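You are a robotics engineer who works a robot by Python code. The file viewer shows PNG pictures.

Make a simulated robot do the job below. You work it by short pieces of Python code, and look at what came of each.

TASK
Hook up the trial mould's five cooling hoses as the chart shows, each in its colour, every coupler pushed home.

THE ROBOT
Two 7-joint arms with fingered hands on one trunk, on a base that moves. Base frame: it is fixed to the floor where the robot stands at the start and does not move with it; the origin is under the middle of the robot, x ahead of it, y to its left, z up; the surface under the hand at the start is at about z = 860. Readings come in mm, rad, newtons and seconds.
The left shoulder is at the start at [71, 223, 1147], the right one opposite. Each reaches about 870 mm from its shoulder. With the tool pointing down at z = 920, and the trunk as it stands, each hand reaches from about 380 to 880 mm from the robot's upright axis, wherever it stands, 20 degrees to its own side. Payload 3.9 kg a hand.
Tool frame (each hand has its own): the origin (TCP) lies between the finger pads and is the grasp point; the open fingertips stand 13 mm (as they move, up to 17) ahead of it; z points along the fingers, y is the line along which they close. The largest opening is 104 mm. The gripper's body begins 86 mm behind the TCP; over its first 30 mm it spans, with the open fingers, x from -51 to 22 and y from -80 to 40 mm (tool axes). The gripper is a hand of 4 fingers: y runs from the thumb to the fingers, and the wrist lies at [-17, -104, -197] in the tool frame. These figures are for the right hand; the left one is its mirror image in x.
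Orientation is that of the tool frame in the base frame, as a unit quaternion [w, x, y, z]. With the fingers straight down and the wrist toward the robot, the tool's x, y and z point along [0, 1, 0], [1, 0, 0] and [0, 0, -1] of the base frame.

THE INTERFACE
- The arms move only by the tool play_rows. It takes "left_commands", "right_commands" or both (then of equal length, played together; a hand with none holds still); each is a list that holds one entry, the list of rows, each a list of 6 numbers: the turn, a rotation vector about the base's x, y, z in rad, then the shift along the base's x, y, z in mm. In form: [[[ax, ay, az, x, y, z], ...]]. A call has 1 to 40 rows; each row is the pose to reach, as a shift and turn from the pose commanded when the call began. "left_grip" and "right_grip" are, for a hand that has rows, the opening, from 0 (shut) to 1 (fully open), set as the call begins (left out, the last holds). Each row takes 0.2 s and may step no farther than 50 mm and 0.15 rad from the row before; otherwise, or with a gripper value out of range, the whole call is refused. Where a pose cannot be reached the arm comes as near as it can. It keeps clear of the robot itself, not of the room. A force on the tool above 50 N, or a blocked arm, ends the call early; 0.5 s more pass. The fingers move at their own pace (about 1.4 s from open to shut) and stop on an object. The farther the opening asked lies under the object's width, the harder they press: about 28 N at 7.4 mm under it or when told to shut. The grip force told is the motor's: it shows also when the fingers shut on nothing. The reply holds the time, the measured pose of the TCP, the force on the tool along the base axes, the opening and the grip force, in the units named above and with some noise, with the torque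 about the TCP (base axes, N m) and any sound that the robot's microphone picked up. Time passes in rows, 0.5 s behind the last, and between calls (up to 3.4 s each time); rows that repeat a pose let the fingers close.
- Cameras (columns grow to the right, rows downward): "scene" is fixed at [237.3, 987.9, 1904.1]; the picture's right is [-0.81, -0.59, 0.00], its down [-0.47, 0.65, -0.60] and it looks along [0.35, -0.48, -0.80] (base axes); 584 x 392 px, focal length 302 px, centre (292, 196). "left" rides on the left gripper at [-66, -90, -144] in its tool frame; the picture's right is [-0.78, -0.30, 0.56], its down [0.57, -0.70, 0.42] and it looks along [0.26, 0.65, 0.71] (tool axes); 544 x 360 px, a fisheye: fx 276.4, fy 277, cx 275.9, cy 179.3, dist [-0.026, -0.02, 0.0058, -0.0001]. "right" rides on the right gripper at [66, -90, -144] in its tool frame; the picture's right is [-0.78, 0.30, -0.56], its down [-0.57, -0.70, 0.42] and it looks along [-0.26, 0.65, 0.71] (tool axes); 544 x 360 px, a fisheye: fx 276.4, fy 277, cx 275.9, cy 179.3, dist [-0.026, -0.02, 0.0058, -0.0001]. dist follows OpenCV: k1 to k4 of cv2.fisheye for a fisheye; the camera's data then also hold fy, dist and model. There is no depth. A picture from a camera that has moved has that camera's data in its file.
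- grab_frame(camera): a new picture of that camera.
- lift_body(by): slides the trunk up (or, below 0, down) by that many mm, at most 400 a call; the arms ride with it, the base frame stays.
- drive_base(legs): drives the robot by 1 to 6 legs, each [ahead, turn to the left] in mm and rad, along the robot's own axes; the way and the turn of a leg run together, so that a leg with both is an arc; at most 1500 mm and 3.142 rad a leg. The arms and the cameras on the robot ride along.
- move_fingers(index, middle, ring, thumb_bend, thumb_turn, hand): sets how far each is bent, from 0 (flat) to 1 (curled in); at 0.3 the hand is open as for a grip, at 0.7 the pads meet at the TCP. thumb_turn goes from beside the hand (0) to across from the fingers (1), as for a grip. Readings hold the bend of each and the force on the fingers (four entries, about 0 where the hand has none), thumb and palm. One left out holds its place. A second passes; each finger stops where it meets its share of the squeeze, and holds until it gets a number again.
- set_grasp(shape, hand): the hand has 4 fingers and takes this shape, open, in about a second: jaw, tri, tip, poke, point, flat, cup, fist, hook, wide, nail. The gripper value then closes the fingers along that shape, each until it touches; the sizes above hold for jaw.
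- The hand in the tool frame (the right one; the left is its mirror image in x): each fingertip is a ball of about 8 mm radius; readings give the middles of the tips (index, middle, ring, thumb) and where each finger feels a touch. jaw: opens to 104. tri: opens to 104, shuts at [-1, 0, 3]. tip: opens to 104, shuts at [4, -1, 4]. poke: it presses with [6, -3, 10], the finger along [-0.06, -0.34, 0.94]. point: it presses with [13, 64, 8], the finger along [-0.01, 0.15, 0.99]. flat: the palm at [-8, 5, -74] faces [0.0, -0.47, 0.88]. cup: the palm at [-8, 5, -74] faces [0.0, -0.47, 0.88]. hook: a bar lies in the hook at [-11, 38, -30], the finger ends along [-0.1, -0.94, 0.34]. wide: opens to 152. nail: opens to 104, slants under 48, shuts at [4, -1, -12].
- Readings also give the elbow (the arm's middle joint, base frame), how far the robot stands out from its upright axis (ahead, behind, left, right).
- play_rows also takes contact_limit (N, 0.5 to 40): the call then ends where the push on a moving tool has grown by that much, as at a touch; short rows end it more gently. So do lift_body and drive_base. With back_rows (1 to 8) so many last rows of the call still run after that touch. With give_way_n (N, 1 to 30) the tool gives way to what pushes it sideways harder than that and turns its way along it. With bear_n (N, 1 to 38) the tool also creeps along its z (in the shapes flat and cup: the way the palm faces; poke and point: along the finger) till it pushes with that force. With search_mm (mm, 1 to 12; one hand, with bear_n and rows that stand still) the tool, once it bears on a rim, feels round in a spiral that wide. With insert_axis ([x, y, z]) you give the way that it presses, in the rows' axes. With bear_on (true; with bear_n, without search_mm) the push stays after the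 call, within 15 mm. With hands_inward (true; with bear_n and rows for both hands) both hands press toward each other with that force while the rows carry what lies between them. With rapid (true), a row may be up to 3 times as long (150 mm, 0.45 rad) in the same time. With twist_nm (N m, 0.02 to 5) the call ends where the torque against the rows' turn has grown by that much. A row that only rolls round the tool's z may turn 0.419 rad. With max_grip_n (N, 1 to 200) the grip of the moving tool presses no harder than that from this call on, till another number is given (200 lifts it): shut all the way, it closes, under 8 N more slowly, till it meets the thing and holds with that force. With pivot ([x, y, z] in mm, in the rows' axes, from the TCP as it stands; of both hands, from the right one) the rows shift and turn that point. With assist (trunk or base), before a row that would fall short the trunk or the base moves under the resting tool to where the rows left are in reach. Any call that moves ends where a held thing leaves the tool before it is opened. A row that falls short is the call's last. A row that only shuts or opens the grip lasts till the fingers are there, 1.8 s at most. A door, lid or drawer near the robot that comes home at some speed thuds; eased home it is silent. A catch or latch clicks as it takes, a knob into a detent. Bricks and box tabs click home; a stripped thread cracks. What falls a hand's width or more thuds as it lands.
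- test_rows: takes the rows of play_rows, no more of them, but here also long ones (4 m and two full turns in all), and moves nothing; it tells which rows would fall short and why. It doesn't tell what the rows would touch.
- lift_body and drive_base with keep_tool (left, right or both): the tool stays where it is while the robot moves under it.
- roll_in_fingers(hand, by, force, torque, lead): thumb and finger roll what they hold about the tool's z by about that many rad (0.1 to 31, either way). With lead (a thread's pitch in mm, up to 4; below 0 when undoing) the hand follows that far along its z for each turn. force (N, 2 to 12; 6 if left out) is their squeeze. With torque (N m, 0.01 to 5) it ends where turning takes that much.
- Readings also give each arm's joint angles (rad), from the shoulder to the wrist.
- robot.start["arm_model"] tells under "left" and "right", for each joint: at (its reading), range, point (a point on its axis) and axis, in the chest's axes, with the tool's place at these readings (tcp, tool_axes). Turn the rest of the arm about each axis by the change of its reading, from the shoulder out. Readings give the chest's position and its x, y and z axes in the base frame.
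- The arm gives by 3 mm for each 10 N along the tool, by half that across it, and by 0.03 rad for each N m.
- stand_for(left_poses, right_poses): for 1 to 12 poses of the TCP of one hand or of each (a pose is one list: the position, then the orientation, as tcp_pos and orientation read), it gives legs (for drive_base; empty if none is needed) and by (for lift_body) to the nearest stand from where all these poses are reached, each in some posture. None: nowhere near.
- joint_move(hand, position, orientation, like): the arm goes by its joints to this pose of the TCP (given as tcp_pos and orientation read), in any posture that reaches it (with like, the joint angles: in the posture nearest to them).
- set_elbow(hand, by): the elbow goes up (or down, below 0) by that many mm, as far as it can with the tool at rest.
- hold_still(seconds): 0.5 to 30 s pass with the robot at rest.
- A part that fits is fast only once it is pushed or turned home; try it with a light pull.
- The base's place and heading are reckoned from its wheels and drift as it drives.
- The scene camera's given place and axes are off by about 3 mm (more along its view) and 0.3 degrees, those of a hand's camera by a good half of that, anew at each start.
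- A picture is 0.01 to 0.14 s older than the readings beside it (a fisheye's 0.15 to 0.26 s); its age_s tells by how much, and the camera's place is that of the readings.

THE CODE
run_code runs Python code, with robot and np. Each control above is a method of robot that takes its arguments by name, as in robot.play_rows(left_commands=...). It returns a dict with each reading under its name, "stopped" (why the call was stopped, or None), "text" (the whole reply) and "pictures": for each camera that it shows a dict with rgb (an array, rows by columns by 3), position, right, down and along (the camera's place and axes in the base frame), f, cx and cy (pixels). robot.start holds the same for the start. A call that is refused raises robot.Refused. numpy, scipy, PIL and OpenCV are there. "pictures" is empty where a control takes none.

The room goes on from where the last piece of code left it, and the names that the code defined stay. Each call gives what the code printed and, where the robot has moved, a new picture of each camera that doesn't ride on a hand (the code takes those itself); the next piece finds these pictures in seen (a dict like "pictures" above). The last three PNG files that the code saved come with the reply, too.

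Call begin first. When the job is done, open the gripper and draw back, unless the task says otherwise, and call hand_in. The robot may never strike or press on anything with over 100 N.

Request:
begin()

```text
The code runs in /workdir/runs/start0.
t: 0.0
left_tcp_pos: [403.2, 416.7, 1296.1]
left_orientation: [-0.001, 0.707, 0.708, 0.0]
left_ft_force: [0.3, -0.1, 0.1]
left_torque: [0.02, 0.03, 0.0]
left_finger_gap: 103.9
left_grip_force: 0.0
left_shape: jaw
left_bend: [0.3, 0.3, 0.3, 0.3, 0.98]
left_finger forces: [0.0, 0.0, 0.1, 0.1, 0.0, 0.0]
left_fingertips: [[-12.3, 59.0, 3.0], [11.2, 59.7, 4.2], [35.5, 59.4, -0.1], [-0.4, -60.0, 1.3]]
left_joint angles: [0.049, 1.731, 0.922, 1.899, 1.798, -1.827, 0.48]
left_elbow: [88.4, 503.0, 1217.8]
right_tcp_pos: [591.1, 2.8, 1324.0]
right_orientation: [0.0, 0.707, 0.707, 0.0]
right_ft_force: [0.3, -0.4, 0.4]
right_torque: [-0.02, -0.02, 0.0]
right_finger_gap: 103.4
right_grip_force: 0.1
right_shape: jaw
right_bend: [0.3, 0.3, 0.3, 0.3, 0.98]
right_finger forces: [0.0, 0.0, 0.0, 0.1, 0.0, 0.0]
right_fingertips: [[12.3, 58.7, 2.8], [-11.3, 60.5, 4.4], [-35.1, 58.8, 1.0], [0.6, -59.4, 1.1]]
right_joint angles: [2.203, 0.747, -1.351, 0.963, -1.506, 1.602, -2.435]
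right_elbow: [301.7, -255.5, 1373.2]
trunk travel left (down, up): [-600.0, 340.0]
robot x, y, heading: [4.5, 0.6, -0.004]
stands out: [669.0, 235.0, 572.0, 327.0]
chest position: [1.0, -0.8, 1147.2]
chest axes: [[1.0, 0.0, -0.0002], [0.0, 1.0, -0.0001], [0.0002, 0.0001, 1.0]]
at 0 s; pictures: scene
```

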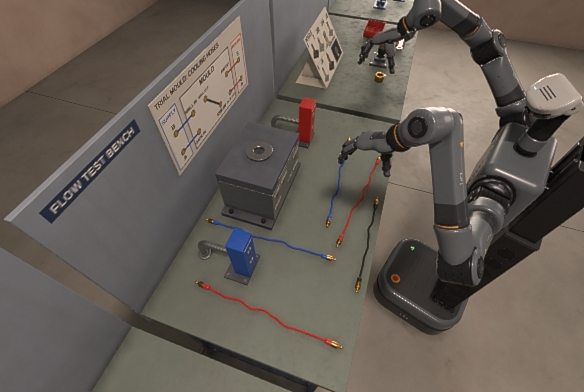

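```python
from PIL import Image
import cv2, json
print(robot.start.keys())
print(robot.start['arm_model'])
def save(p,name,scale=2):
    im=Image.fromarray(np.asarray(p['rgb']).astype(np.uint8))
    im=im.resize((int(im.width*scale),int(im.height*scale)),Image.LANCZOS); im.save(name)
for c in ['scene','left','right']:
    r=robot.grab_frame(camera=c)
    p=r['pictures'][c]
    print({k:v for k,v in p.items() if k!='rgb'})
    save(p,c+'.png',3 if c=='scene' else 2)
print(r['text'])
```

```text
dict_keys(['stopped', 'text', 't', 'left_tcp_pos', 'left_orientation', 'left_ft_force', 'left_torque', 'left_finger_gap', 'left_grip_force', 'left_shape', 'left_bend', 'left_finger forces', 'left_fingertips', 'left_joint angles', 'left_elbow', 'right_tcp_pos', 'right_orientation', 'right_ft_force', 'right_torque', 'right_finger_gap', 'right_grip_force', 'right_shape', 'right_bend', 'right_finger forces', 'right_fingertips', 'right_joint angles', 'right_elbow', 'trunk travel left (down, up)', 'robot x, y, heading', 'stands out', 'chest position', 'chest axes', 'pictures', 'arm_model'])
{'left': {'at': [0.04957, 1.73119, 0.92084, 1.89962, 1.79717, -1.82666, 0.47997], 'range': [[-1.15192, 2.96706], [-0.40143, 2.56563], [-2.56563, 2.56563], [0.03491, 2.51327], [-2.86234, 2.86234], [-2.00713, 2.00713], [-3.00197, 3.00197]], 'point': [[69.8, 153.4, 0.1], [70.8, 222.9, 0.1], [71.4, 308.5, 14.0], [89.7, 504.3, 70.6], [153.4, 482.0, 161.3], [299.6, 432.9, 345.0], [332.7, 432.9, 301.0]], 'axis': [[0.0, -0.9553, -0.2957], [0.9988, -0.0147, 0.0476], [-0.0069, -0.9871, -0.1599], [0.825, 0.0848, -0.5588], [-0.5327, 0.4473, -0.7185], [-0.3694, -0.8867, -0.2781], [-0.6018, 0.0003, 0.7986]], 'slides': [False, False, False, False, False, False, False], 'tcp': [404.0, 416.1, 148.4], 'tool_axes': [[0.0007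, 1.0, 0.0002], [1.0, -0.0007, 0.0], [0.0, 0.0002, -1.0]]}, 'right': {'at': [2.20226, 0.7463, -1.35106, 0.96325, -1.50709, 1.60204, -2.43526], 'range': [[-1.15192, 2.96706], [-0.40143, 2.56563], [-2.56563, 2.56563], [0.03491, 2.51327], [-2.86234, 2.86234], [-2.00713, 2.00713], [-3.00197, 3.00197]], 'point': [[69.8, -153.7, 0.1], [86.4, -213.6, 31.3], [149.5, -235.7, 86.5], [303.2, -258.5, 219.6], [381.7, -210.5, 285.4], [486.3, -13.5, 373.3], [519.4, -13.5, 329.4]], 'axis': [[0.0, -0.9554, 0.2954], [0.5905, -0.2384, -0.771], [0.728, -0.2551, 0.6364], [-0.6522, 0.0284, 0.7575], [0.5891, 0.6479, 0.483], [-0.5177, 0.7615, -0.3901], [0.6018, 0.0, -0.7986]], 'slides': [False, False, False, False, False, False, False], 'tcp': [590.8, 3.3, 176.8], 'tool_axes': [[0.0009, 1.0, 0.0007], [1.0, -0.0009, 0.0], [0.0, 0.0007, -1.0]]}}
{'position': array([ 237.3,  987.9, 1904.1]), 'right': array([-0.8085, -0.5885,  0.    ]), 'down': array([-0.4721,  0.6486, -0.5971]), 'along': array([ 0.3514, -0.4827, -0.8022]), 'f': 302.2, 'cx': 292.0, 'cy': 196.0, 'age_s': 0.134}
{'position': array([ 314.1,  350.8, 1440. ]), 'right': array([-0.2959, -0.7759, -0.5572]), 'down': array([-0.7008,  0.5727, -0.4252]), 'along': array([ 0.649 ,  0.2647, -0.7132]), 'f': 276.4, 'cx': 275.9, 'cy': 179.3, 'fy': 277.0, 'dist': array([-0.026 , -0.02  ,  0.0058, -0.0001]), 'model': 'fisheye', 'age_s': 0.206}
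{'position': array([ 501.9,   69.6, 1467.5]), 'right': array([ 0.2966, -0.7761,  0.5565]), 'down': array([-0.7018, -0.5723, -0.4243]), 'along': array([ 0.6478, -0.2647, -0.7143]), 'f': 276.4, 'cx': 275.9, 'cy': 179.3, 'fy': 277.0, 'dist': array([-0.026 , -0.02  ,  0.0058, -0.0001]), 'model': 'fisheye', 'age_s': 0.224}
taken
at 0 s; pictures: scene.png, left.png, right.png
```

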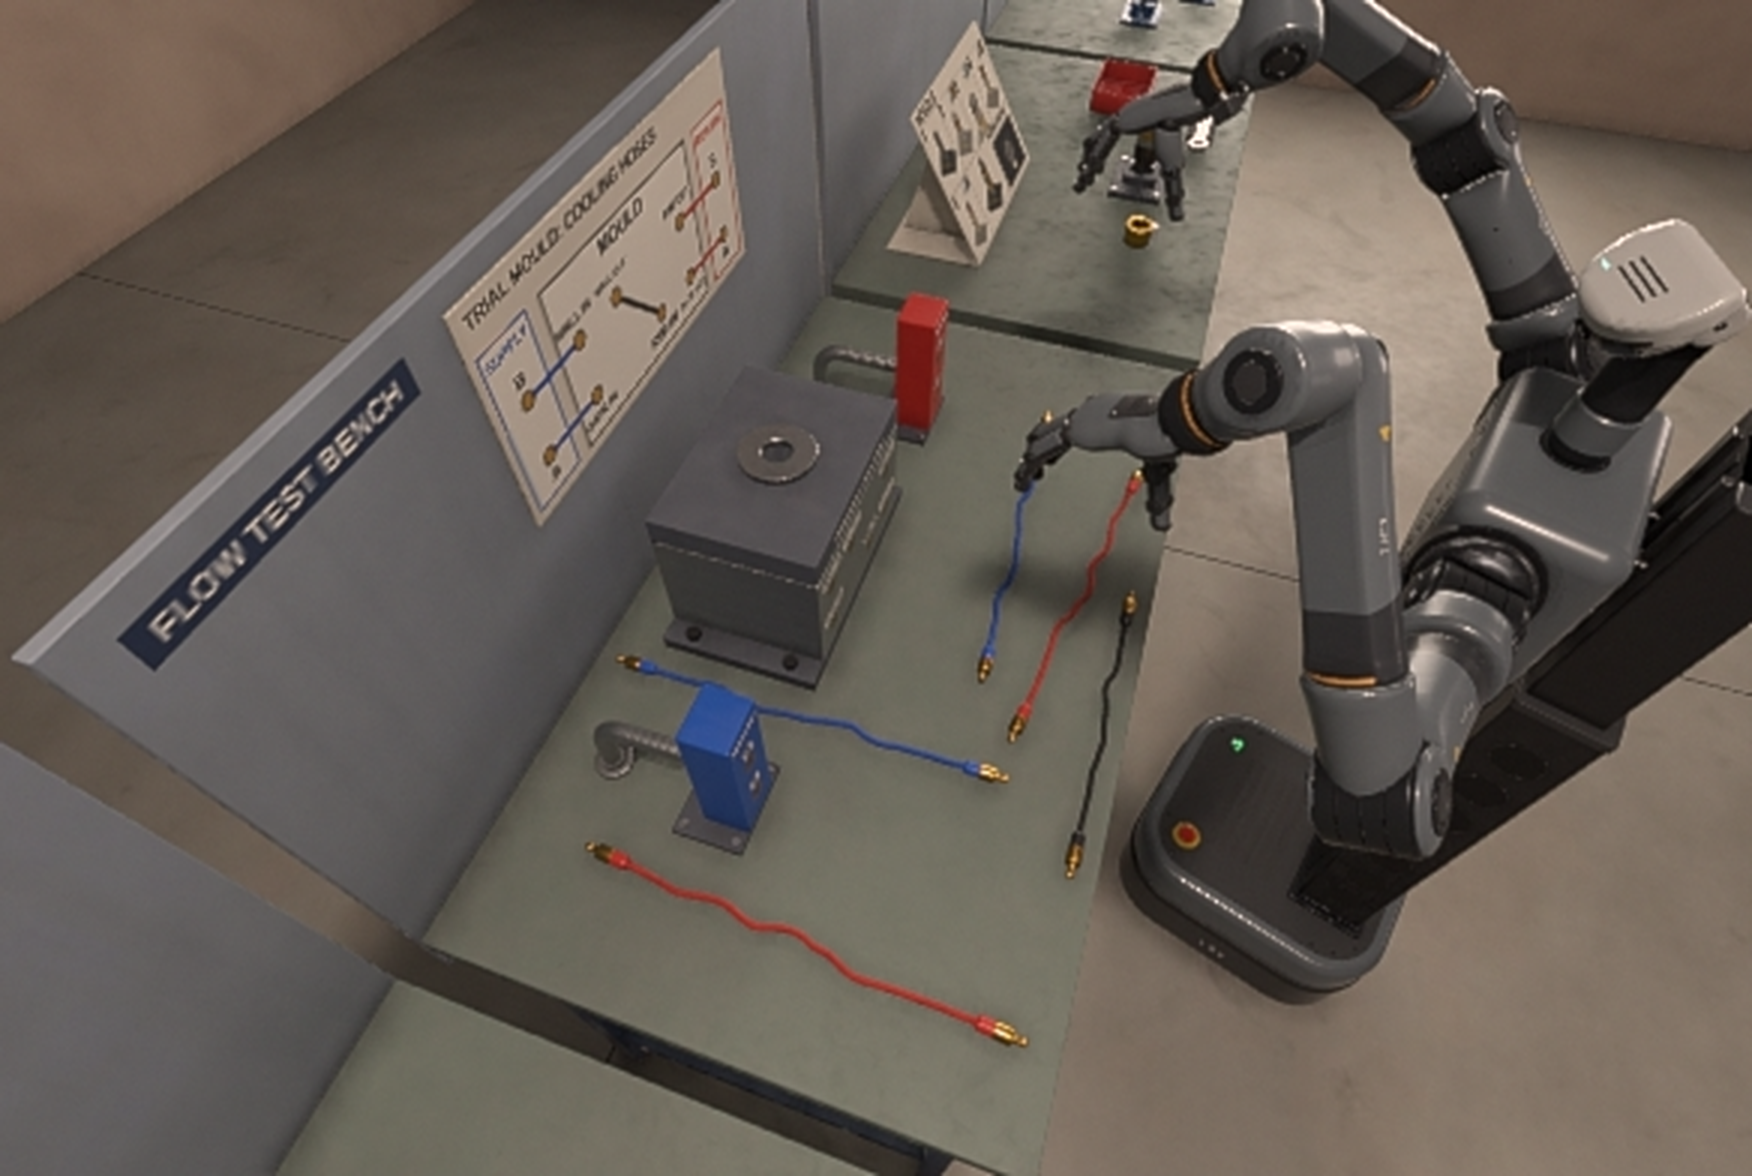

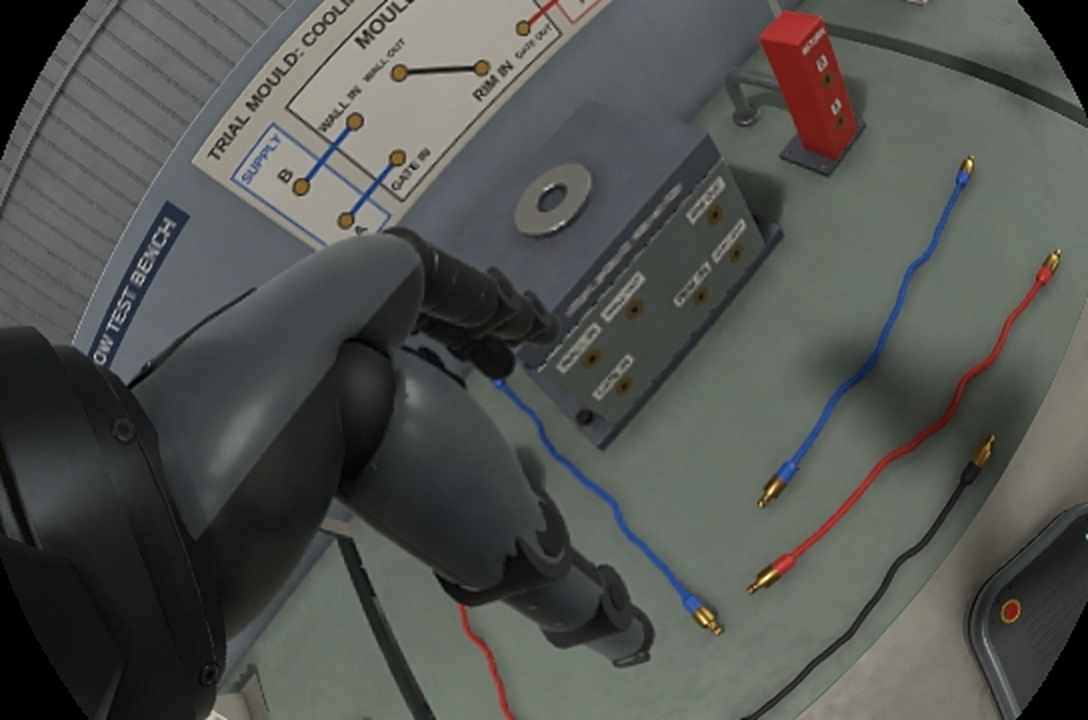

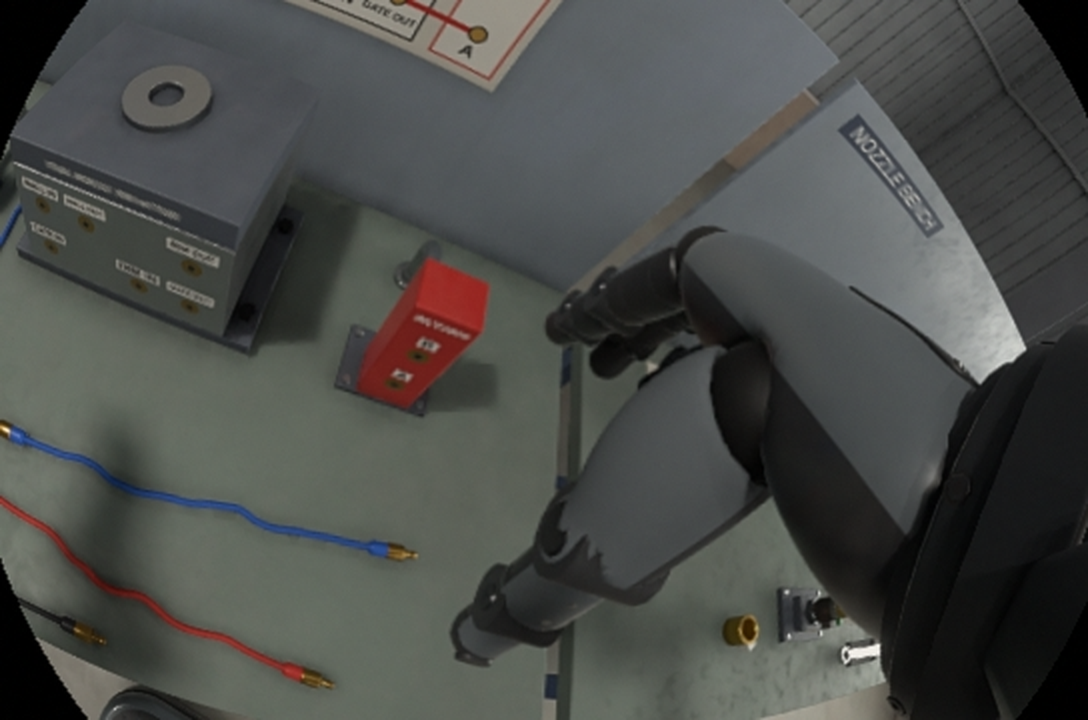

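```python
from scipy.spatial.transform import Rotation as Rot
np.set_printoptions(precision=3,suppress=True,linewidth=150)
def camR(p): 
    M=np.array([p['right'],p['down'],p['along']],float)
    u,s,vt=np.linalg.svd(M); return u@vt
def proj(p,X):
    X=np.asarray(X,float); c=(X-p['position'])@camR(p).T
    if p.get('model')=='fisheye':
        r=np.hypot(c[...,0],c[...,1])+1e-9; th=np.arctan2(r,c[...,2]); k=p['dist']
        td=th*(1+k[0]*th**2+k[1]*th**4+k[2]*th**6+k[3]*th**8)
        return np.stack([p['cx']+p['f']*td*c[...,0]/r,p['cy']+p['fy']*td*c[...,1]/r],-1)
    return np.stack([p['cx']+p['f']*c[...,0]/c[...,2],p['cy']+p['f']*c[...,1]/c[...,2]],-1)
def ray(p,uv):
    u,v=uv
    if p.get('model')=='fisheye':
        a=(u-p['cx'])/p['f']; b=(v-p['cy'])/p['fy']; td=np.hypot(a,b)+1e-12; k=p['dist']; th=td
        for _ in range(20):
            th=td/(1+k[0]*th**2+k[1]*th**4+k[2]*th**6+k[3]*th**8)
        c=np.array([np.sin(th)*a/td,np.sin(th)*b/td,np.cos(th)])
    else:
        c=np.array([(u-p['cx'])/p['f'],(v-p['cy'])/p['f'],1]); c/=np.linalg.norm(c)
    return c@camR(p)
def onplane(p,uv,val=860,ax=2):
    d=ray(p,uv); t=(val-p['position'][ax])/d[ax]; return p['position']+t*d
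def tri(obs):
    A=np.zeros((3,3));b=np.zeros(3)
    for p,uv in obs:
        d=ray(p,uv);M=np.eye(3)-np.outer(d,d);A+=M;b+=M@p['position']
    X=np.linalg.solve(A,b)
    return X,[float(np.linalg.norm(np.cross(X-p['position'],ray(p,uv)))) for p,uv in obs]
def ortho(p,o,eu,ev,w,h,s):
    # image of the plane: top-left o, eu right, ev down, w,h mm, s px/mm
    U,V=np.meshgrid(np.arange(int(w*s))/s,np.arange(int(h*s))/s)
    X=np.asarray(o,float)+U[...,None]*np.asarray(eu,float)+V[...,None]*np.asarray(ev,float)
    uv=proj(p,X).astype(np.float32)
    return cv2.remap(np.asarray(p['rgb']).astype(np.uint8),uv[...,0].copy(),uv[...,1].copy(),cv2.INTER_CUBIC)
def topview(p,x0,x1,y0,y1,z=865,s=1.2,grid=50):
    im=ortho(p,[x1,y1,z],[0,-1,0],[-1,0,0],y1-y0,x1-x0,s).copy()
    if grid:
        ov=im.copy()
        for x in range(int(np.ceil(x0/grid))*grid,int(x1)+1,grid):
            v=int((x1-x)*s); cv2.line(ov,(0,v),(im.shape[1],v),(255,255,255),1); cv2.putText(im,str(x),(2,v-2),0,0.45,(255,255,0),1);cv2.putText(ov,str(x),(2,v-2),0,0.45,(255,255,0),1)
        for y in range(int(np.ceil(y0/grid))*grid,int(y1)+1,grid):
            u=int((y1-y)*s); cv2.line(ov,(u,0),(u,im.shape[0]),(255,255,255),1); cv2.putText(im,str(y),(u+2,12),0,0.45,(255,255,0),1);cv2.putText(ov,str(y),(u+2,12),0,0.45,(255,255,0),1)
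        im=cv2.addWeighted(im,0.8,ov,0.2,0)
    return im
def sv(im,name): Image.fromarray(im).save(name)
def grab(c): return robot.grab_frame(camera=c)['pictures'][c]
P0={c:grab(c) for c in ['scene','left','right']}
sv(topview(P0['scene'],200,1100,-300,1000),'a.png')
sv(topview(P0['left'],200,1100,-300,1000),'b.png')
sv(topview(P0['right'],200,1100,-300,1000),'c.png')
```

```text
at 0 s; pictures: a.png, b.png, c.png
```

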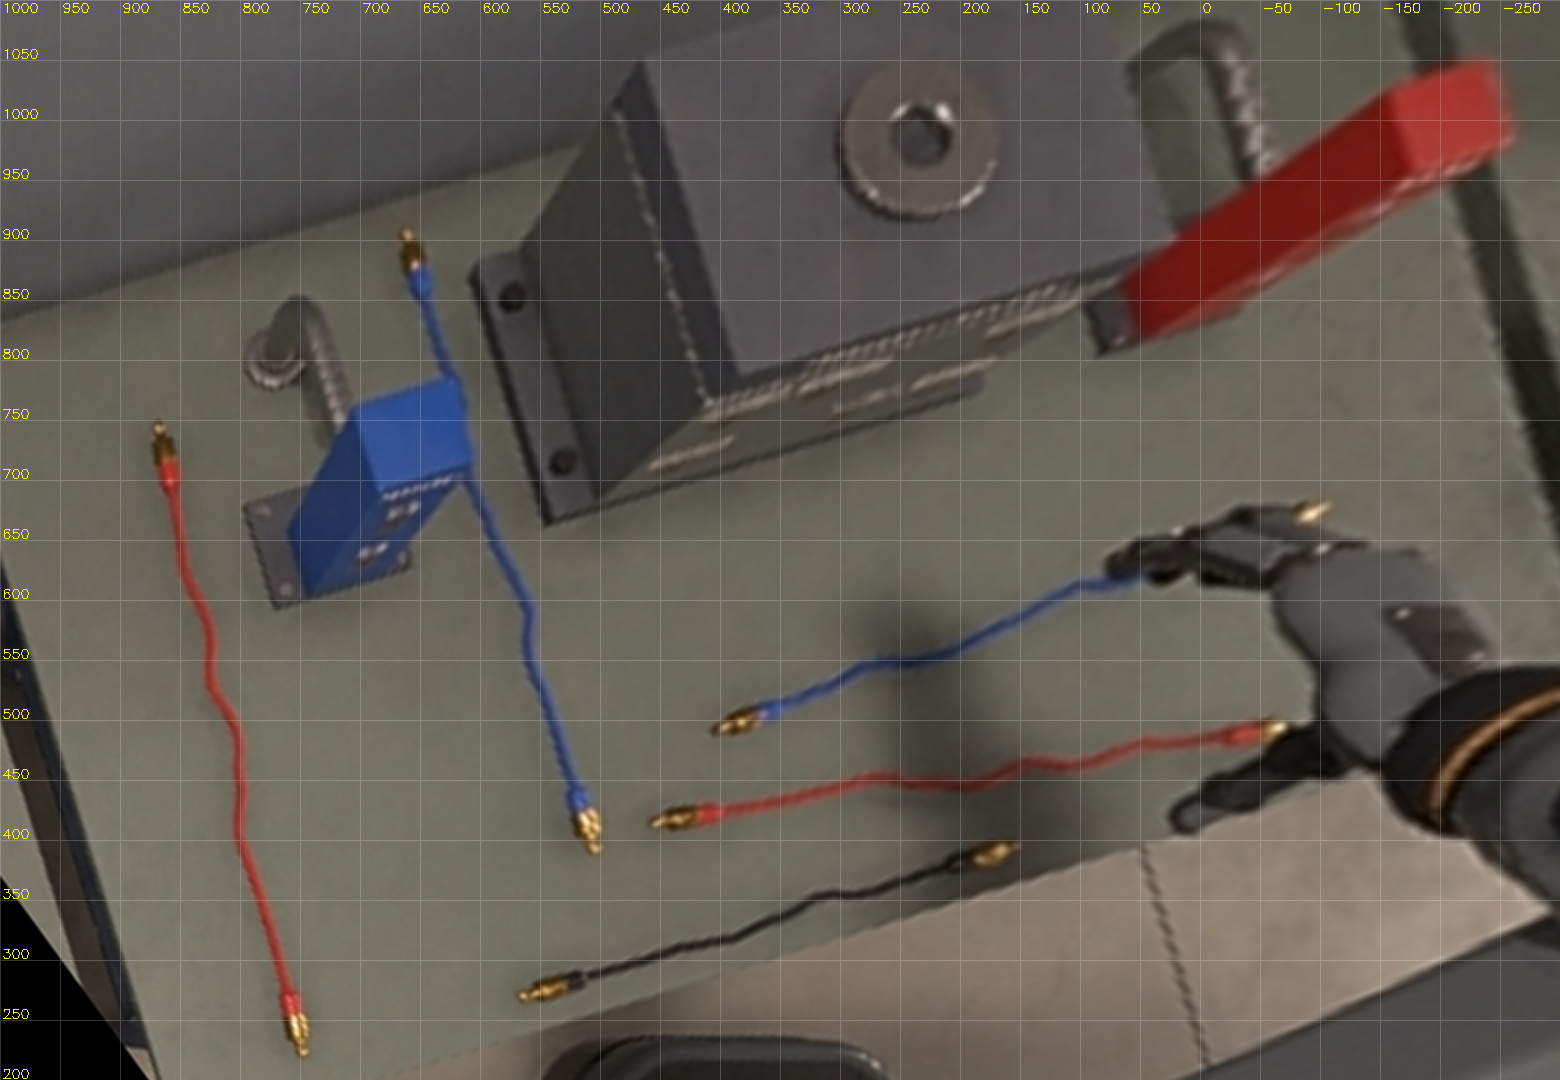

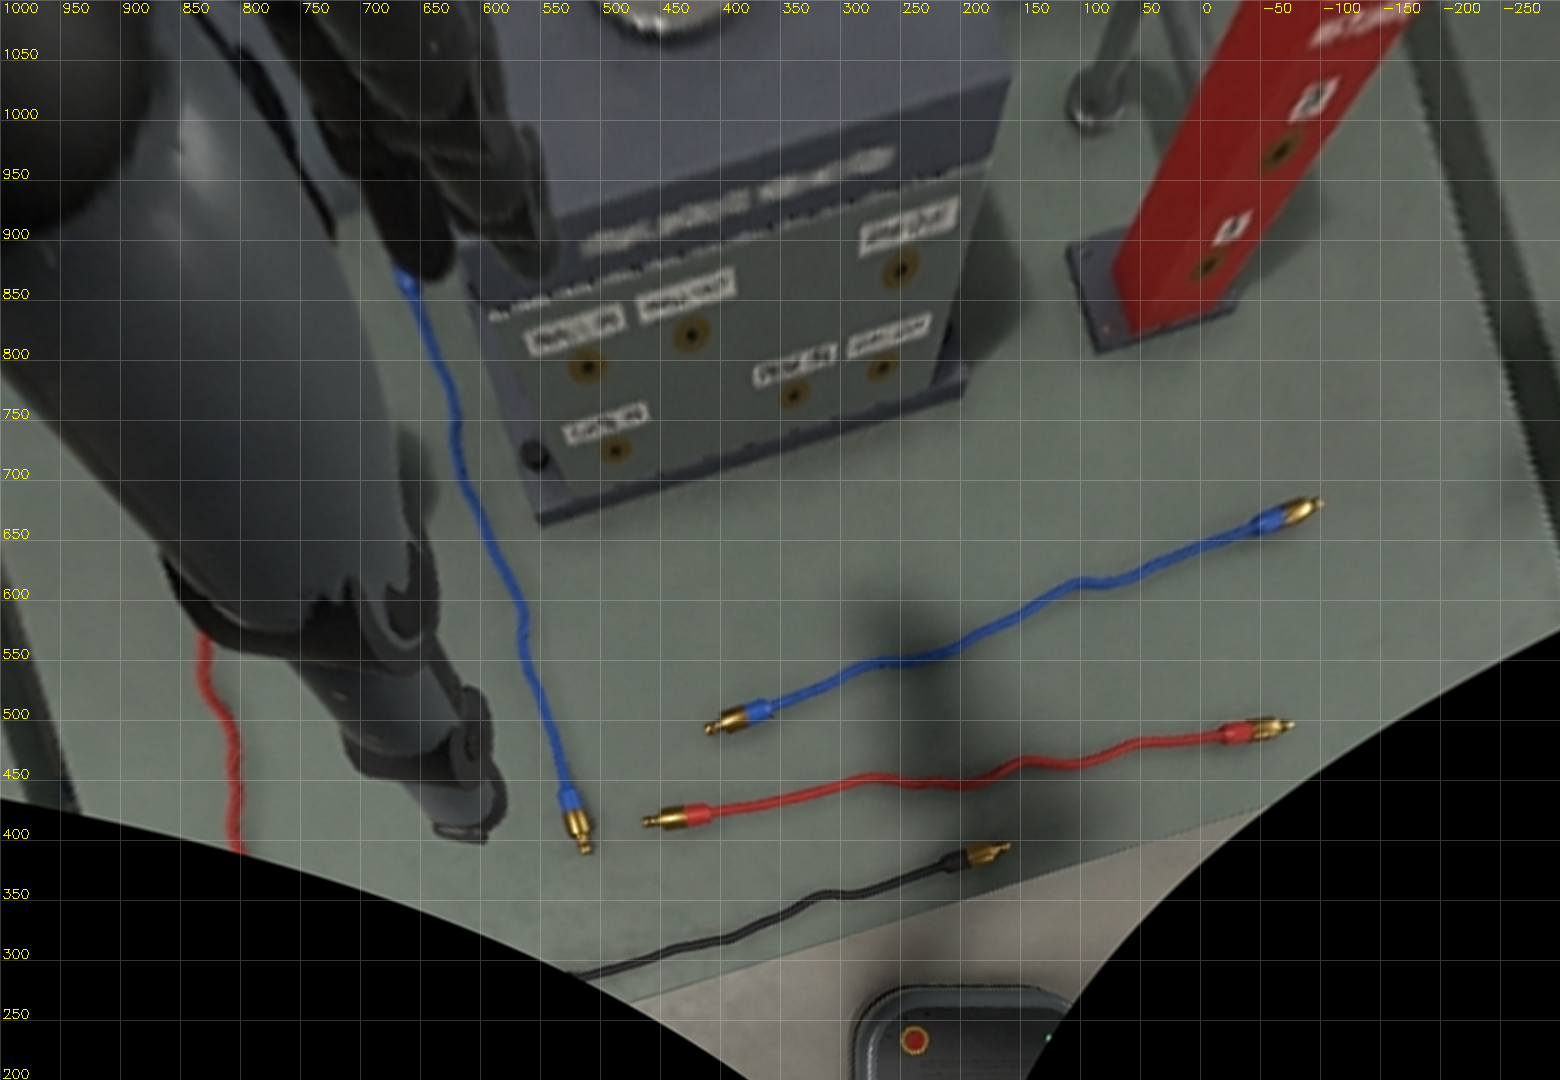

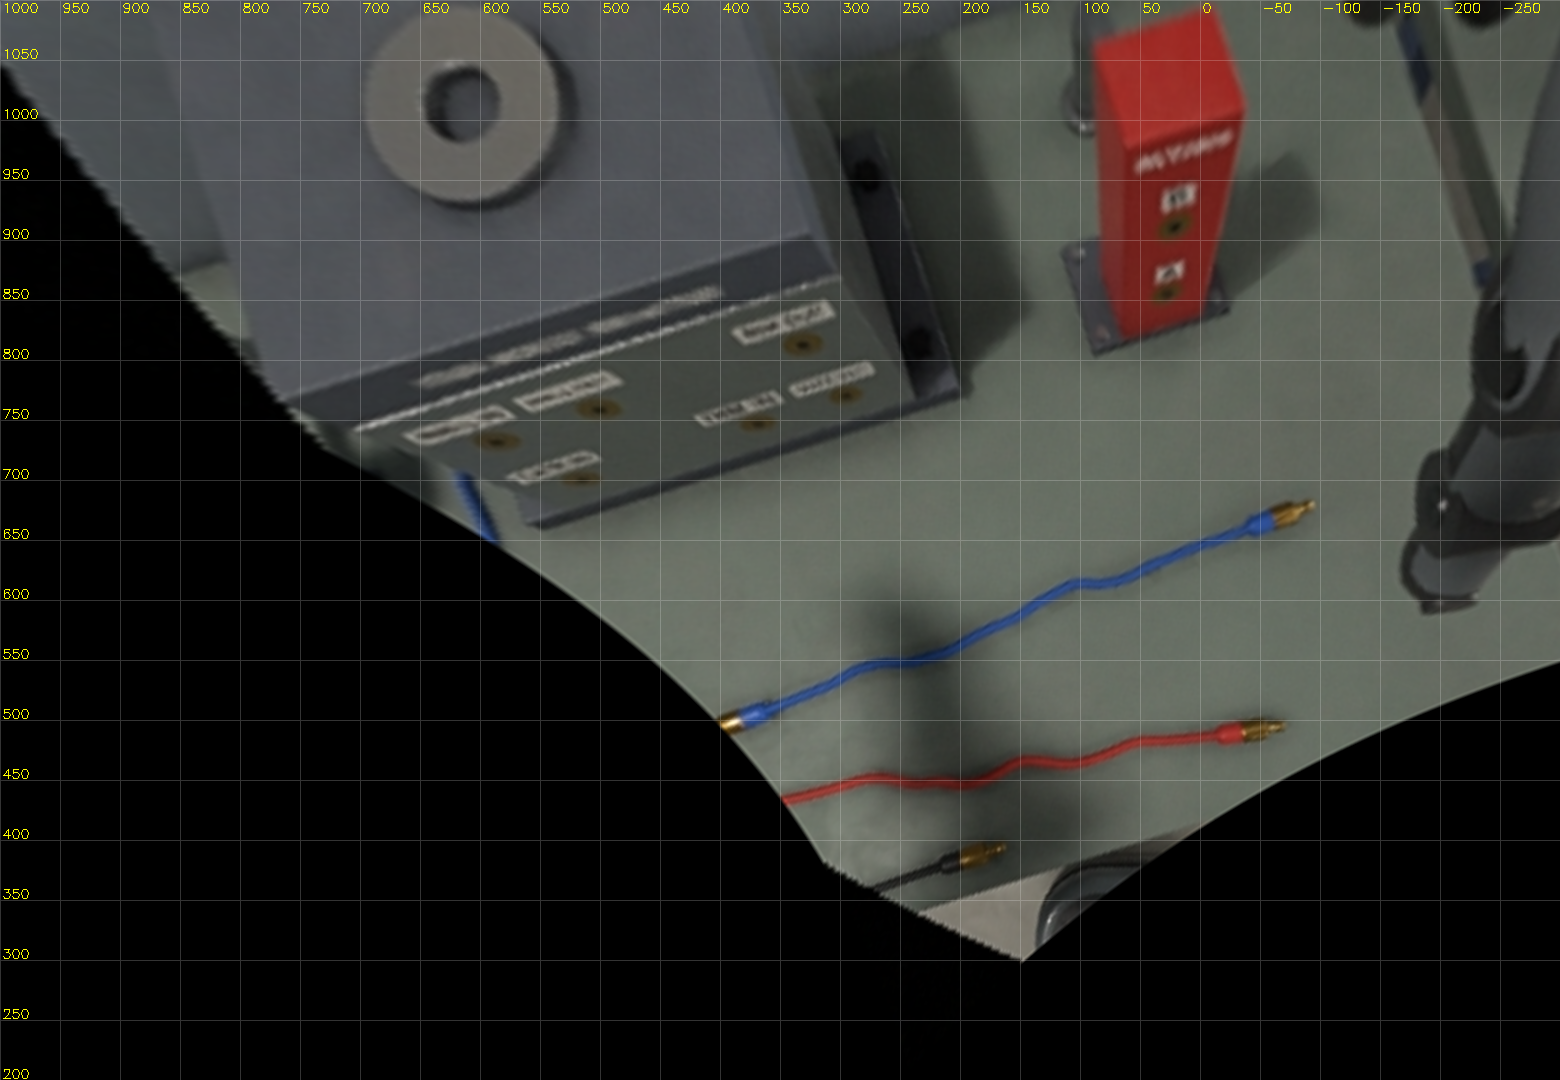

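```python
def P(c,u,v,s): return (P0[c],(u/s-0.5+0.5/s,v/s-0.5+0.5/s))
print('ring',tri([P('scene',779,452,3),P('left',552,198,2),P('right',167,95,2)]))
print('top FR',tri([P('scene',896,401,3),P('left',709,134,2),P('right',239,225,2)]))
print('top FL',tri([P('scene',822,568,3),P('right',12,139,2)]))
print('ret top',tri([P('scene',949,300,3),P('left',820,16,2),P('right',486,283,2)]))
for n,l,r in [('wall in',(592,358),(42,205)),('wall out',(634,309),(86,224)),('gate in',(624,386),(52,246)),('rim in',(700,296),(139,284)),('gate out',(736,254),(190,305)),('rim out',(714,215),(191,268)),('ret B',(828,80),(419,355)),('ret A',(838,120),(395,383))]:
    print(n,tri([P('left',*l,2),P('right',*r,2)]))
a0=np.radians(16.6)
N=np.array([np.cos(a0),np.sin(a0),0]);L=np.array([-np.sin(a0),np.cos(a0),0]);Z=np.array([0,0,1.])
ims=[ortho(P0[c],1086*N+550*L+1600*Z,-L,-Z,800,500,1.2) for c in ['scene','left','right']]
sv(np.vstack(ims[:2]),'a.png'); sv(ims[2],'b.png')
```

```text
ring (array([ 815.37 ,  403.324, 1098.068]), [1.0034575031405442, 1.9664047295681921, 1.3735637607111235])
top FR (array([ 757.111,  231.557, 1087.435]), [1.131554557359911, 1.865474958468868, 1.074916136075503])
top FL (array([ 667.921,  506.05 , 1082.56 ]), [1.7193643389488233, 1.7193643389473765])
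ret top (array([ 817.723,   22.288, 1108.499]), [9.311625059534828, 17.607377095043837, 26.38815018454966])
wall in (array([681.511, 471.84 , 999.198]), [0.9981885898610363, 0.9981885898603504])
wall out (array([703.655, 406.544, 997.423]), [1.02737909851129, 1.0273790985107116])
gate in (array([684.508, 473.745, 920.798]), [0.32286568384859954, 0.32286568384832837])
rim in (array([725.546, 340.438, 922.957]), [0.11842369416667907, 0.11842369416652271])
gate out (array([746.72 , 274.029, 921.529]), [0.9281421284952782, 0.9281421284950068])
rim out (array([744.968, 273.677, 997.868]), [0.6346205982282513, 0.6346205982281322])
ret B (array([821.35 ,  30.389, 997.572]), [1.8352115848900514, 1.8352115848905222])
ret A (array([822.15 ,  31.997, 925.793]), [0.2613142049478694, 0.2613142049480599])
at 0 s; pictures: a.png, b.png
```

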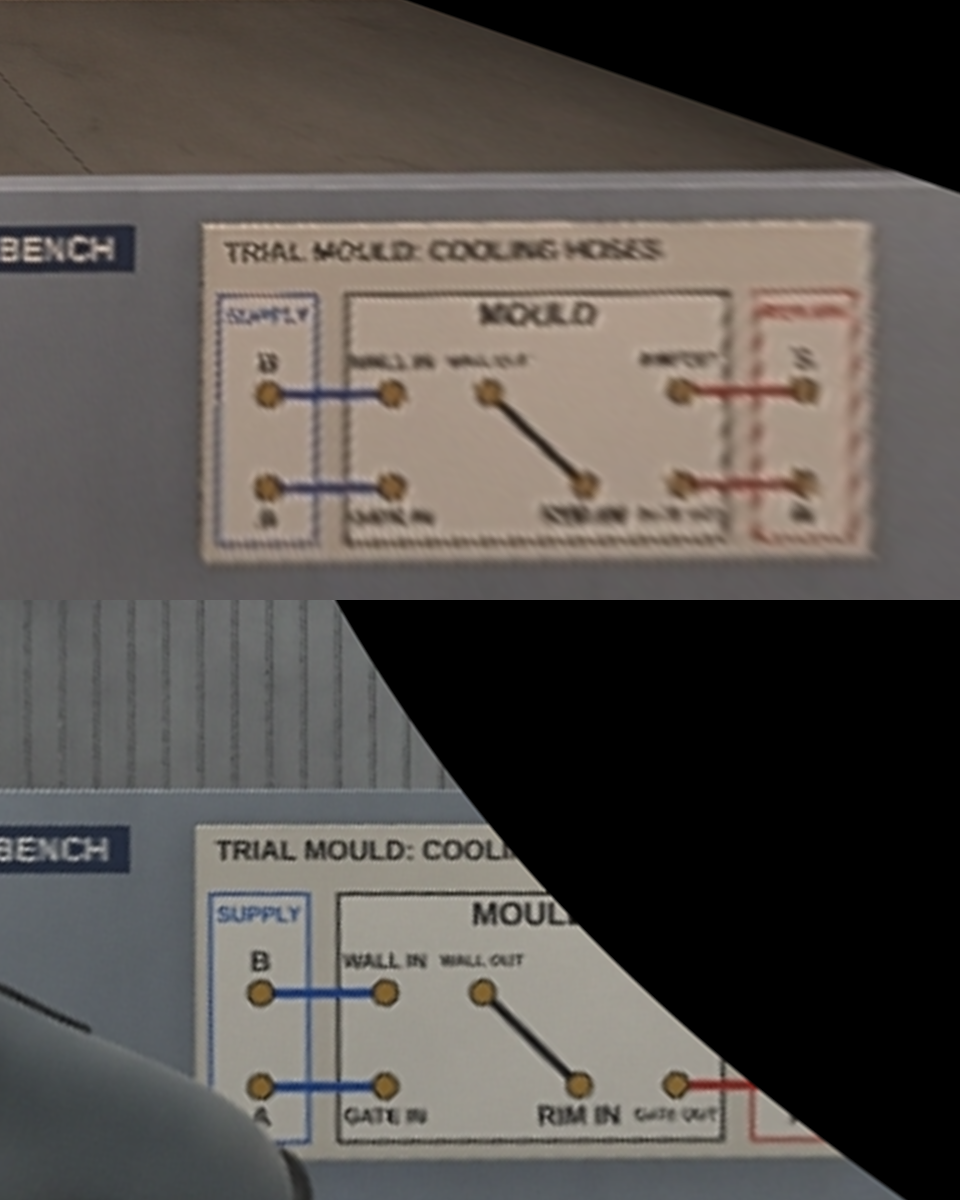

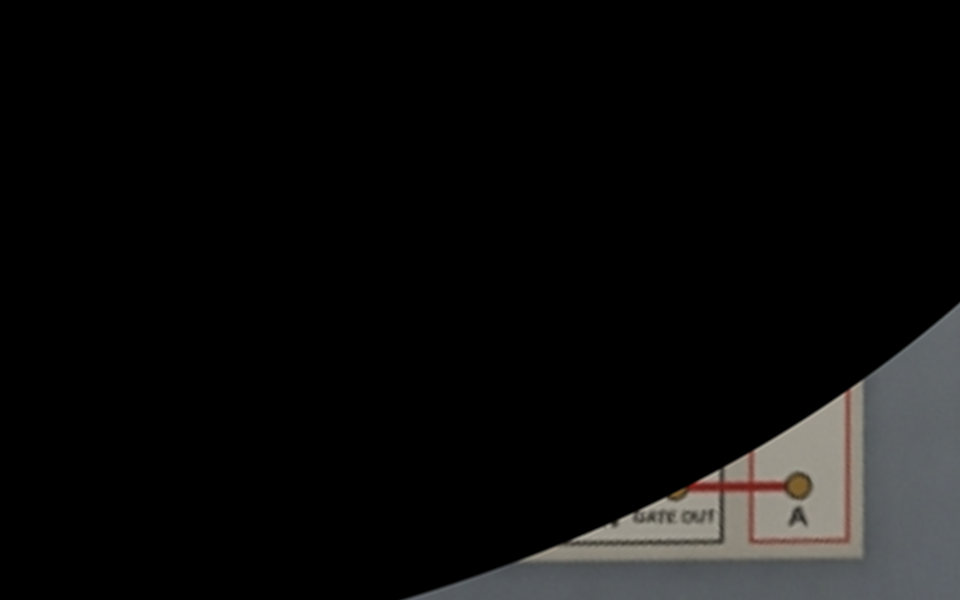

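```python
from scipy.optimize import least_squares
AM=robot.start['arm_model']
S={'r':robot.start}
def rod(a,t):
    K=np.array([[0,-a[2],a[1]],[a[2],0,-a[0]],[-a[1],a[0],0]]); return np.eye(3)+np.sin(t)*K+(1-np.cos(t))*K@K
AMn={h:dict(at=np.array(AM[h]['at']),rng=np.array(AM[h]['range']),pt=np.array(AM[h]['point']),ax=np.array([np.array(a)/np.linalg.norm(a) for a in AM[h]['axis']]),tcp=np.array(AM[h]['tcp']),R=np.array(AM[h]['tool_axes']).T) for h in AM}
def fk(h,q,full=False):
    m=AMn[h];R=np.eye(3);t=np.zeros(3);pts=[];axs=[]
    for i in range(7):
        pts.append(R@m['pt'][i]+t);axs.append(R@m['ax'][i])
        Ri=rod(m['ax'][i],q[i]-m['at'][i]); t=t+R@(m['pt'][i]-Ri@m['pt'][i]); R=R@Ri
    if full: return R@m['tcp']+t,R@m['R'],np.array(pts),np.array(axs)
    return R@m['tcp']+t,R@m['R']
def ik(h,p,R,q0,it=60):
    m=AMn[h];q=np.array(q0,float);lo=m['rng'][:,0]+0.03;hi=m['rng'][:,1]-0.03;mid=(lo+hi)/2;half=(hi-lo)/2
    for k in range(it):
        pp,RR,pts,axs=fk(h,q,True)
        e=np.r_[(p-pp)/300,Rot.from_matrix(R@RR.T).as_rotvec()]
        J=np.vstack([np.cross(axs,pp-pts).T/300,axs.T])
        Ji=J.T@np.linalg.inv(J@J.T+0.002*np.eye(6))
        s=(q-mid)/half
        dq=Ji@e+((np.eye(7)-np.linalg.pinv(J)@J)@(-0.25*s**5) if k<it-10 else 0)
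        n=np.abs(dq).max()
        if n>0.4:dq*=0.4/n
        q=np.clip(q+dq,lo,hi)
    pp,RR=fk(h,q)
    return q,np.linalg.norm(p-pp),np.linalg.norm(Rot.from_matrix(R@RR.T).as_rotvec()),np.min(np.minimum(q-m['rng'][:,0],m['rng'][:,1]-q))
def q2R(q): return Rot.from_quat([q[1],q[2],q[3],q[0]]).as_matrix()
def R2q(R): x=Rot.from_matrix(R).as_quat(); return [float(x[3]),float(x[0]),float(x[1]),float(x[2])]
def upd(r): S['r']=r; return r
def pose(h,r=None):
    r=r or S['r']; return np.array(r[h+'_tcp_pos'],float),q2R(r[h+'_orientation'])
def chest(r=None):
    r=r or S['r']; return np.array(r['chest position'],float),np.array(r['chest axes'],float).T
def show(h,r=None):
    r=r or S['r']
    print(h,'stop:',r['stopped'],'t',r['t'],'pos',r[h+'_tcp_pos'],'F',r[h+'_ft_force'],'T',r[h+'_torque'],'gap',r[h+'_finger_gap'],'gf',r[h+'_grip_force'],'q',r[h+'_joint angles'])
for sh in ['tri','tip','nail','jaw']:
    r=upd(robot.set_grasp(shape=sh,hand='right'))
    for g in [1,0.4,0.17,0]:
        r=upd(robot.play_rows(right_commands=[[[0]*6]*6],right_grip=g))
        print(sh,g,r['right_finger_gap'],r['right_bend'],r['right_fingertips'])
        if g==0.17: save(grab('right'),'s_'+sh+'.png',1.5)
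print(r['text'])
r=upd(robot.play_rows(right_commands=[[[0]*6]*6],right_grip=1))
sv(np.vstack([np.hstack([np.array(Image.open('s_%s.png'%s)) for s in ss]) for ss in [['jaw','tri'],['tip','nail']]]),'a.png')
```

```text
tri 1 103.8 [0.3, 0.3, 0.95, 0.3, 0.98] [[12.3, 58.7, 2.8], [-11.3, 60.5, 4.4], [-29.7, -7.3, -53.7], [0.6, -59.4, 1.1]]
tri 0.4 40.6 [0.54, 0.54, 0.95, 0.55, 1.0] [[8.7, 28.1, 4.0], [-11.0, 29.4, 3.9], [-29.7, -7.3, -53.7], [-0.6, -28.3, 2.7]]
tri 0.17 17.8 [0.63, 0.63, 0.95, 0.63, 1.0] [[7.3, 16.5, 3.9], [-11.0, 15.5, 4.1], [-29.7, -7.3, -53.7], [0.1, -18.0, 3.3]]
tri 0 0.1 [0.71, 0.72, 1.0, 0.73, 1.0] [[6.5, 3.7, 3.9], [-11.0, -0.3, 1.9], [-30.9, -6.4, -63.0], [-0.6, -2.8, 1.1]]
tip 1 101.6 [0.33, 0.93, 0.95, 0.3, 0.98] [[11.8, 54.5, 4.1], [-11.8, -4.0, -46.0], [-29.8, -6.3, -53.7], [-0.3, -59.9, 1.2]]
tip 0.4 42.5 [0.54, 0.93, 0.95, 0.53, 1.0] [[9.5, 28.4, 4.7], [-11.8, -4.0, -46.0], [-29.8, -6.3, -53.7], [0.7, -30.2, 3.3]]
tip 0.17 17.2 [0.64, 0.93, 0.95, 0.63, 1.0] [[8.5, 14.6, 4.0], [-11.8, -4.0, -46.0], [-29.8, -6.3, -53.7], [-0.4, -17.8, 3.2]]
tip 0 0.0 [0.76, 0.98, 1.0, 0.77, 1.0] [[6.5, -11.6, -3.1], [-11.1, -1.5, -52.6], [-29.6, -5.9, -62.4], [-5.1, 5.3, -2.8]]
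nail 1 94.6 [0.33, 0.93, 0.95, 0.36, 0.98] [[11.8, 55.0, 4.2], [-11.3, -3.3, -46.6], [-30.3, -7.4, -53.7], [0.0, -59.9, 0.6]]
nail 0.4 42.6 [0.64, 0.93, 0.95, 0.42, 1.0] [[10.3, 27.5, -11.9], [-11.3, -3.3, -46.6], [-30.3, -7.4, -53.7], [0.4, -30.0, -12.7]]
nail 0.17 17.9 [0.73, 0.93, 0.95, 0.5, 1.0] [[9.2, 16.6, -11.7], [-11.1, -3.1, -45.7], [-30.3, -7.4, -53.7], [0.2, -18.0, -12.7]]
nail 0 0.0 [0.77, 0.98, 1.0, 0.58, 1.0] [[6.5, 1.3, -12.7], [-10.9, -2.7, -54.2], [-29.9, -6.3, -60.7], [-2.8, -4.7, -14.6]]
jaw 1 96.7 [0.31, 0.3, 0.3, 0.34, 0.97] [[12.3, 57.0, 2.9], [-10.5, 60.3, 3.6], [-35.4, 60.0, 1.7], [-0.2, -60.1, 1.5]]
jaw 0.4 41.0 [0.54, 0.54, 0.53, 0.54, 1.0] [[9.3, 28.0, 4.7], [-11.4, 28.9, 4.1], [-31.7, 28.3, 1.7], [-0.4, -29.4, 2.9]]
jaw 0.17 17.2 [0.63, 0.63, 0.63, 0.63, 1.0] [[7.6, 16.1, 3.8], [-11.0, 15.8, 3.8], [-30.3, 17.3, 0.9], [-0.1, -17.2, 2.8]]
jaw 0 0.3 [0.71, 0.71, 0.71, 0.72, 1.0] [[6.6, 4.2, 3.9], [-10.4, 2.4, 3.2], [-30.0, 5.6, 0.7], [-2.1, -2.0, 0.6]]
t: 37.7
left_tcp_pos: [403.2, 416.7, 1296.1]
left_orientation: [-0.001, 0.707, 0.708, 0.0]
left_ft_force: [0.3, -0.1, -0.4]
left_mean force: [0.0, 0.03, -0.11]
left_torque: [0.03, 0.0, -0.03]
left_finger_gap: 103.9
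left_grip_force: 0.1
left_shape: jaw
left_bend: [0.3, 0.3, 0.3, 0.3, 0.98]
left_finger forces: [0.1, 0.0, 0.1, 0.0, 0.0, 0.0]
left_fingertips: [[-12.3, 59.0, 3.0], [11.2, 59.7, 4.2], [35.5, 59.4, -0.1], [-0.4, -60.0, 1.3]]
left_joint angles: [0.049, 1.731, 0.922, 1.899, 1.798, -1.827, 0.48]
left_elbow: [88.4, 503.0, 1217.8]
right_tcp_pos: [591.1, 2.8, 1324.0]
right_orientation: [0.0, 0.707, 0.707, 0.0]
right_ft_force: [-0.9, -0.7, 0.1]
right_mean force: [0.12, 0.07, 0.17]
right_torque: [-0.01, 0.0, -0.01]
right_finger_gap: 0.3
right_grip_force: 28.1
right_shape: jaw
right_bend: [0.71, 0.71, 0.71, 0.72, 1.0]
right_finger forces: [0.1, 0.0, 0.0, 0.1, 0.0, 0.0]
right_fingertips: [[6.6, 4.2, 3.9], [-10.4, 2.4, 3.2], [-30.0, 5.6, 0.7], [-2.1, -2.0, 0.6]]
right_joint angles: [2.203, 0.747, -1.351, 0.963, -1.506, 1.602, -2.435]
right_elbow: [301.7, -255.5, 1373.2]
right joints allow a turn about the tool's z of: [0.873, -0.524]
trunk travel left (down, up): [-600.0, 340.0]
robot x, y, heading: [4.5, 0.6, -0.004]
stands out: [637.0, 235.0, 572.0, 327.0]
chest position: [1.0, -0.8, 1147.2]
chest axes: [[1.0, 0.0, -0.0001], [0.0, 1.0, -0.0001], [0.0001, 0.0001, 1.0]]
at 40 s; pictures: scene, s_nail.png, s_jaw.png, a.png
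```

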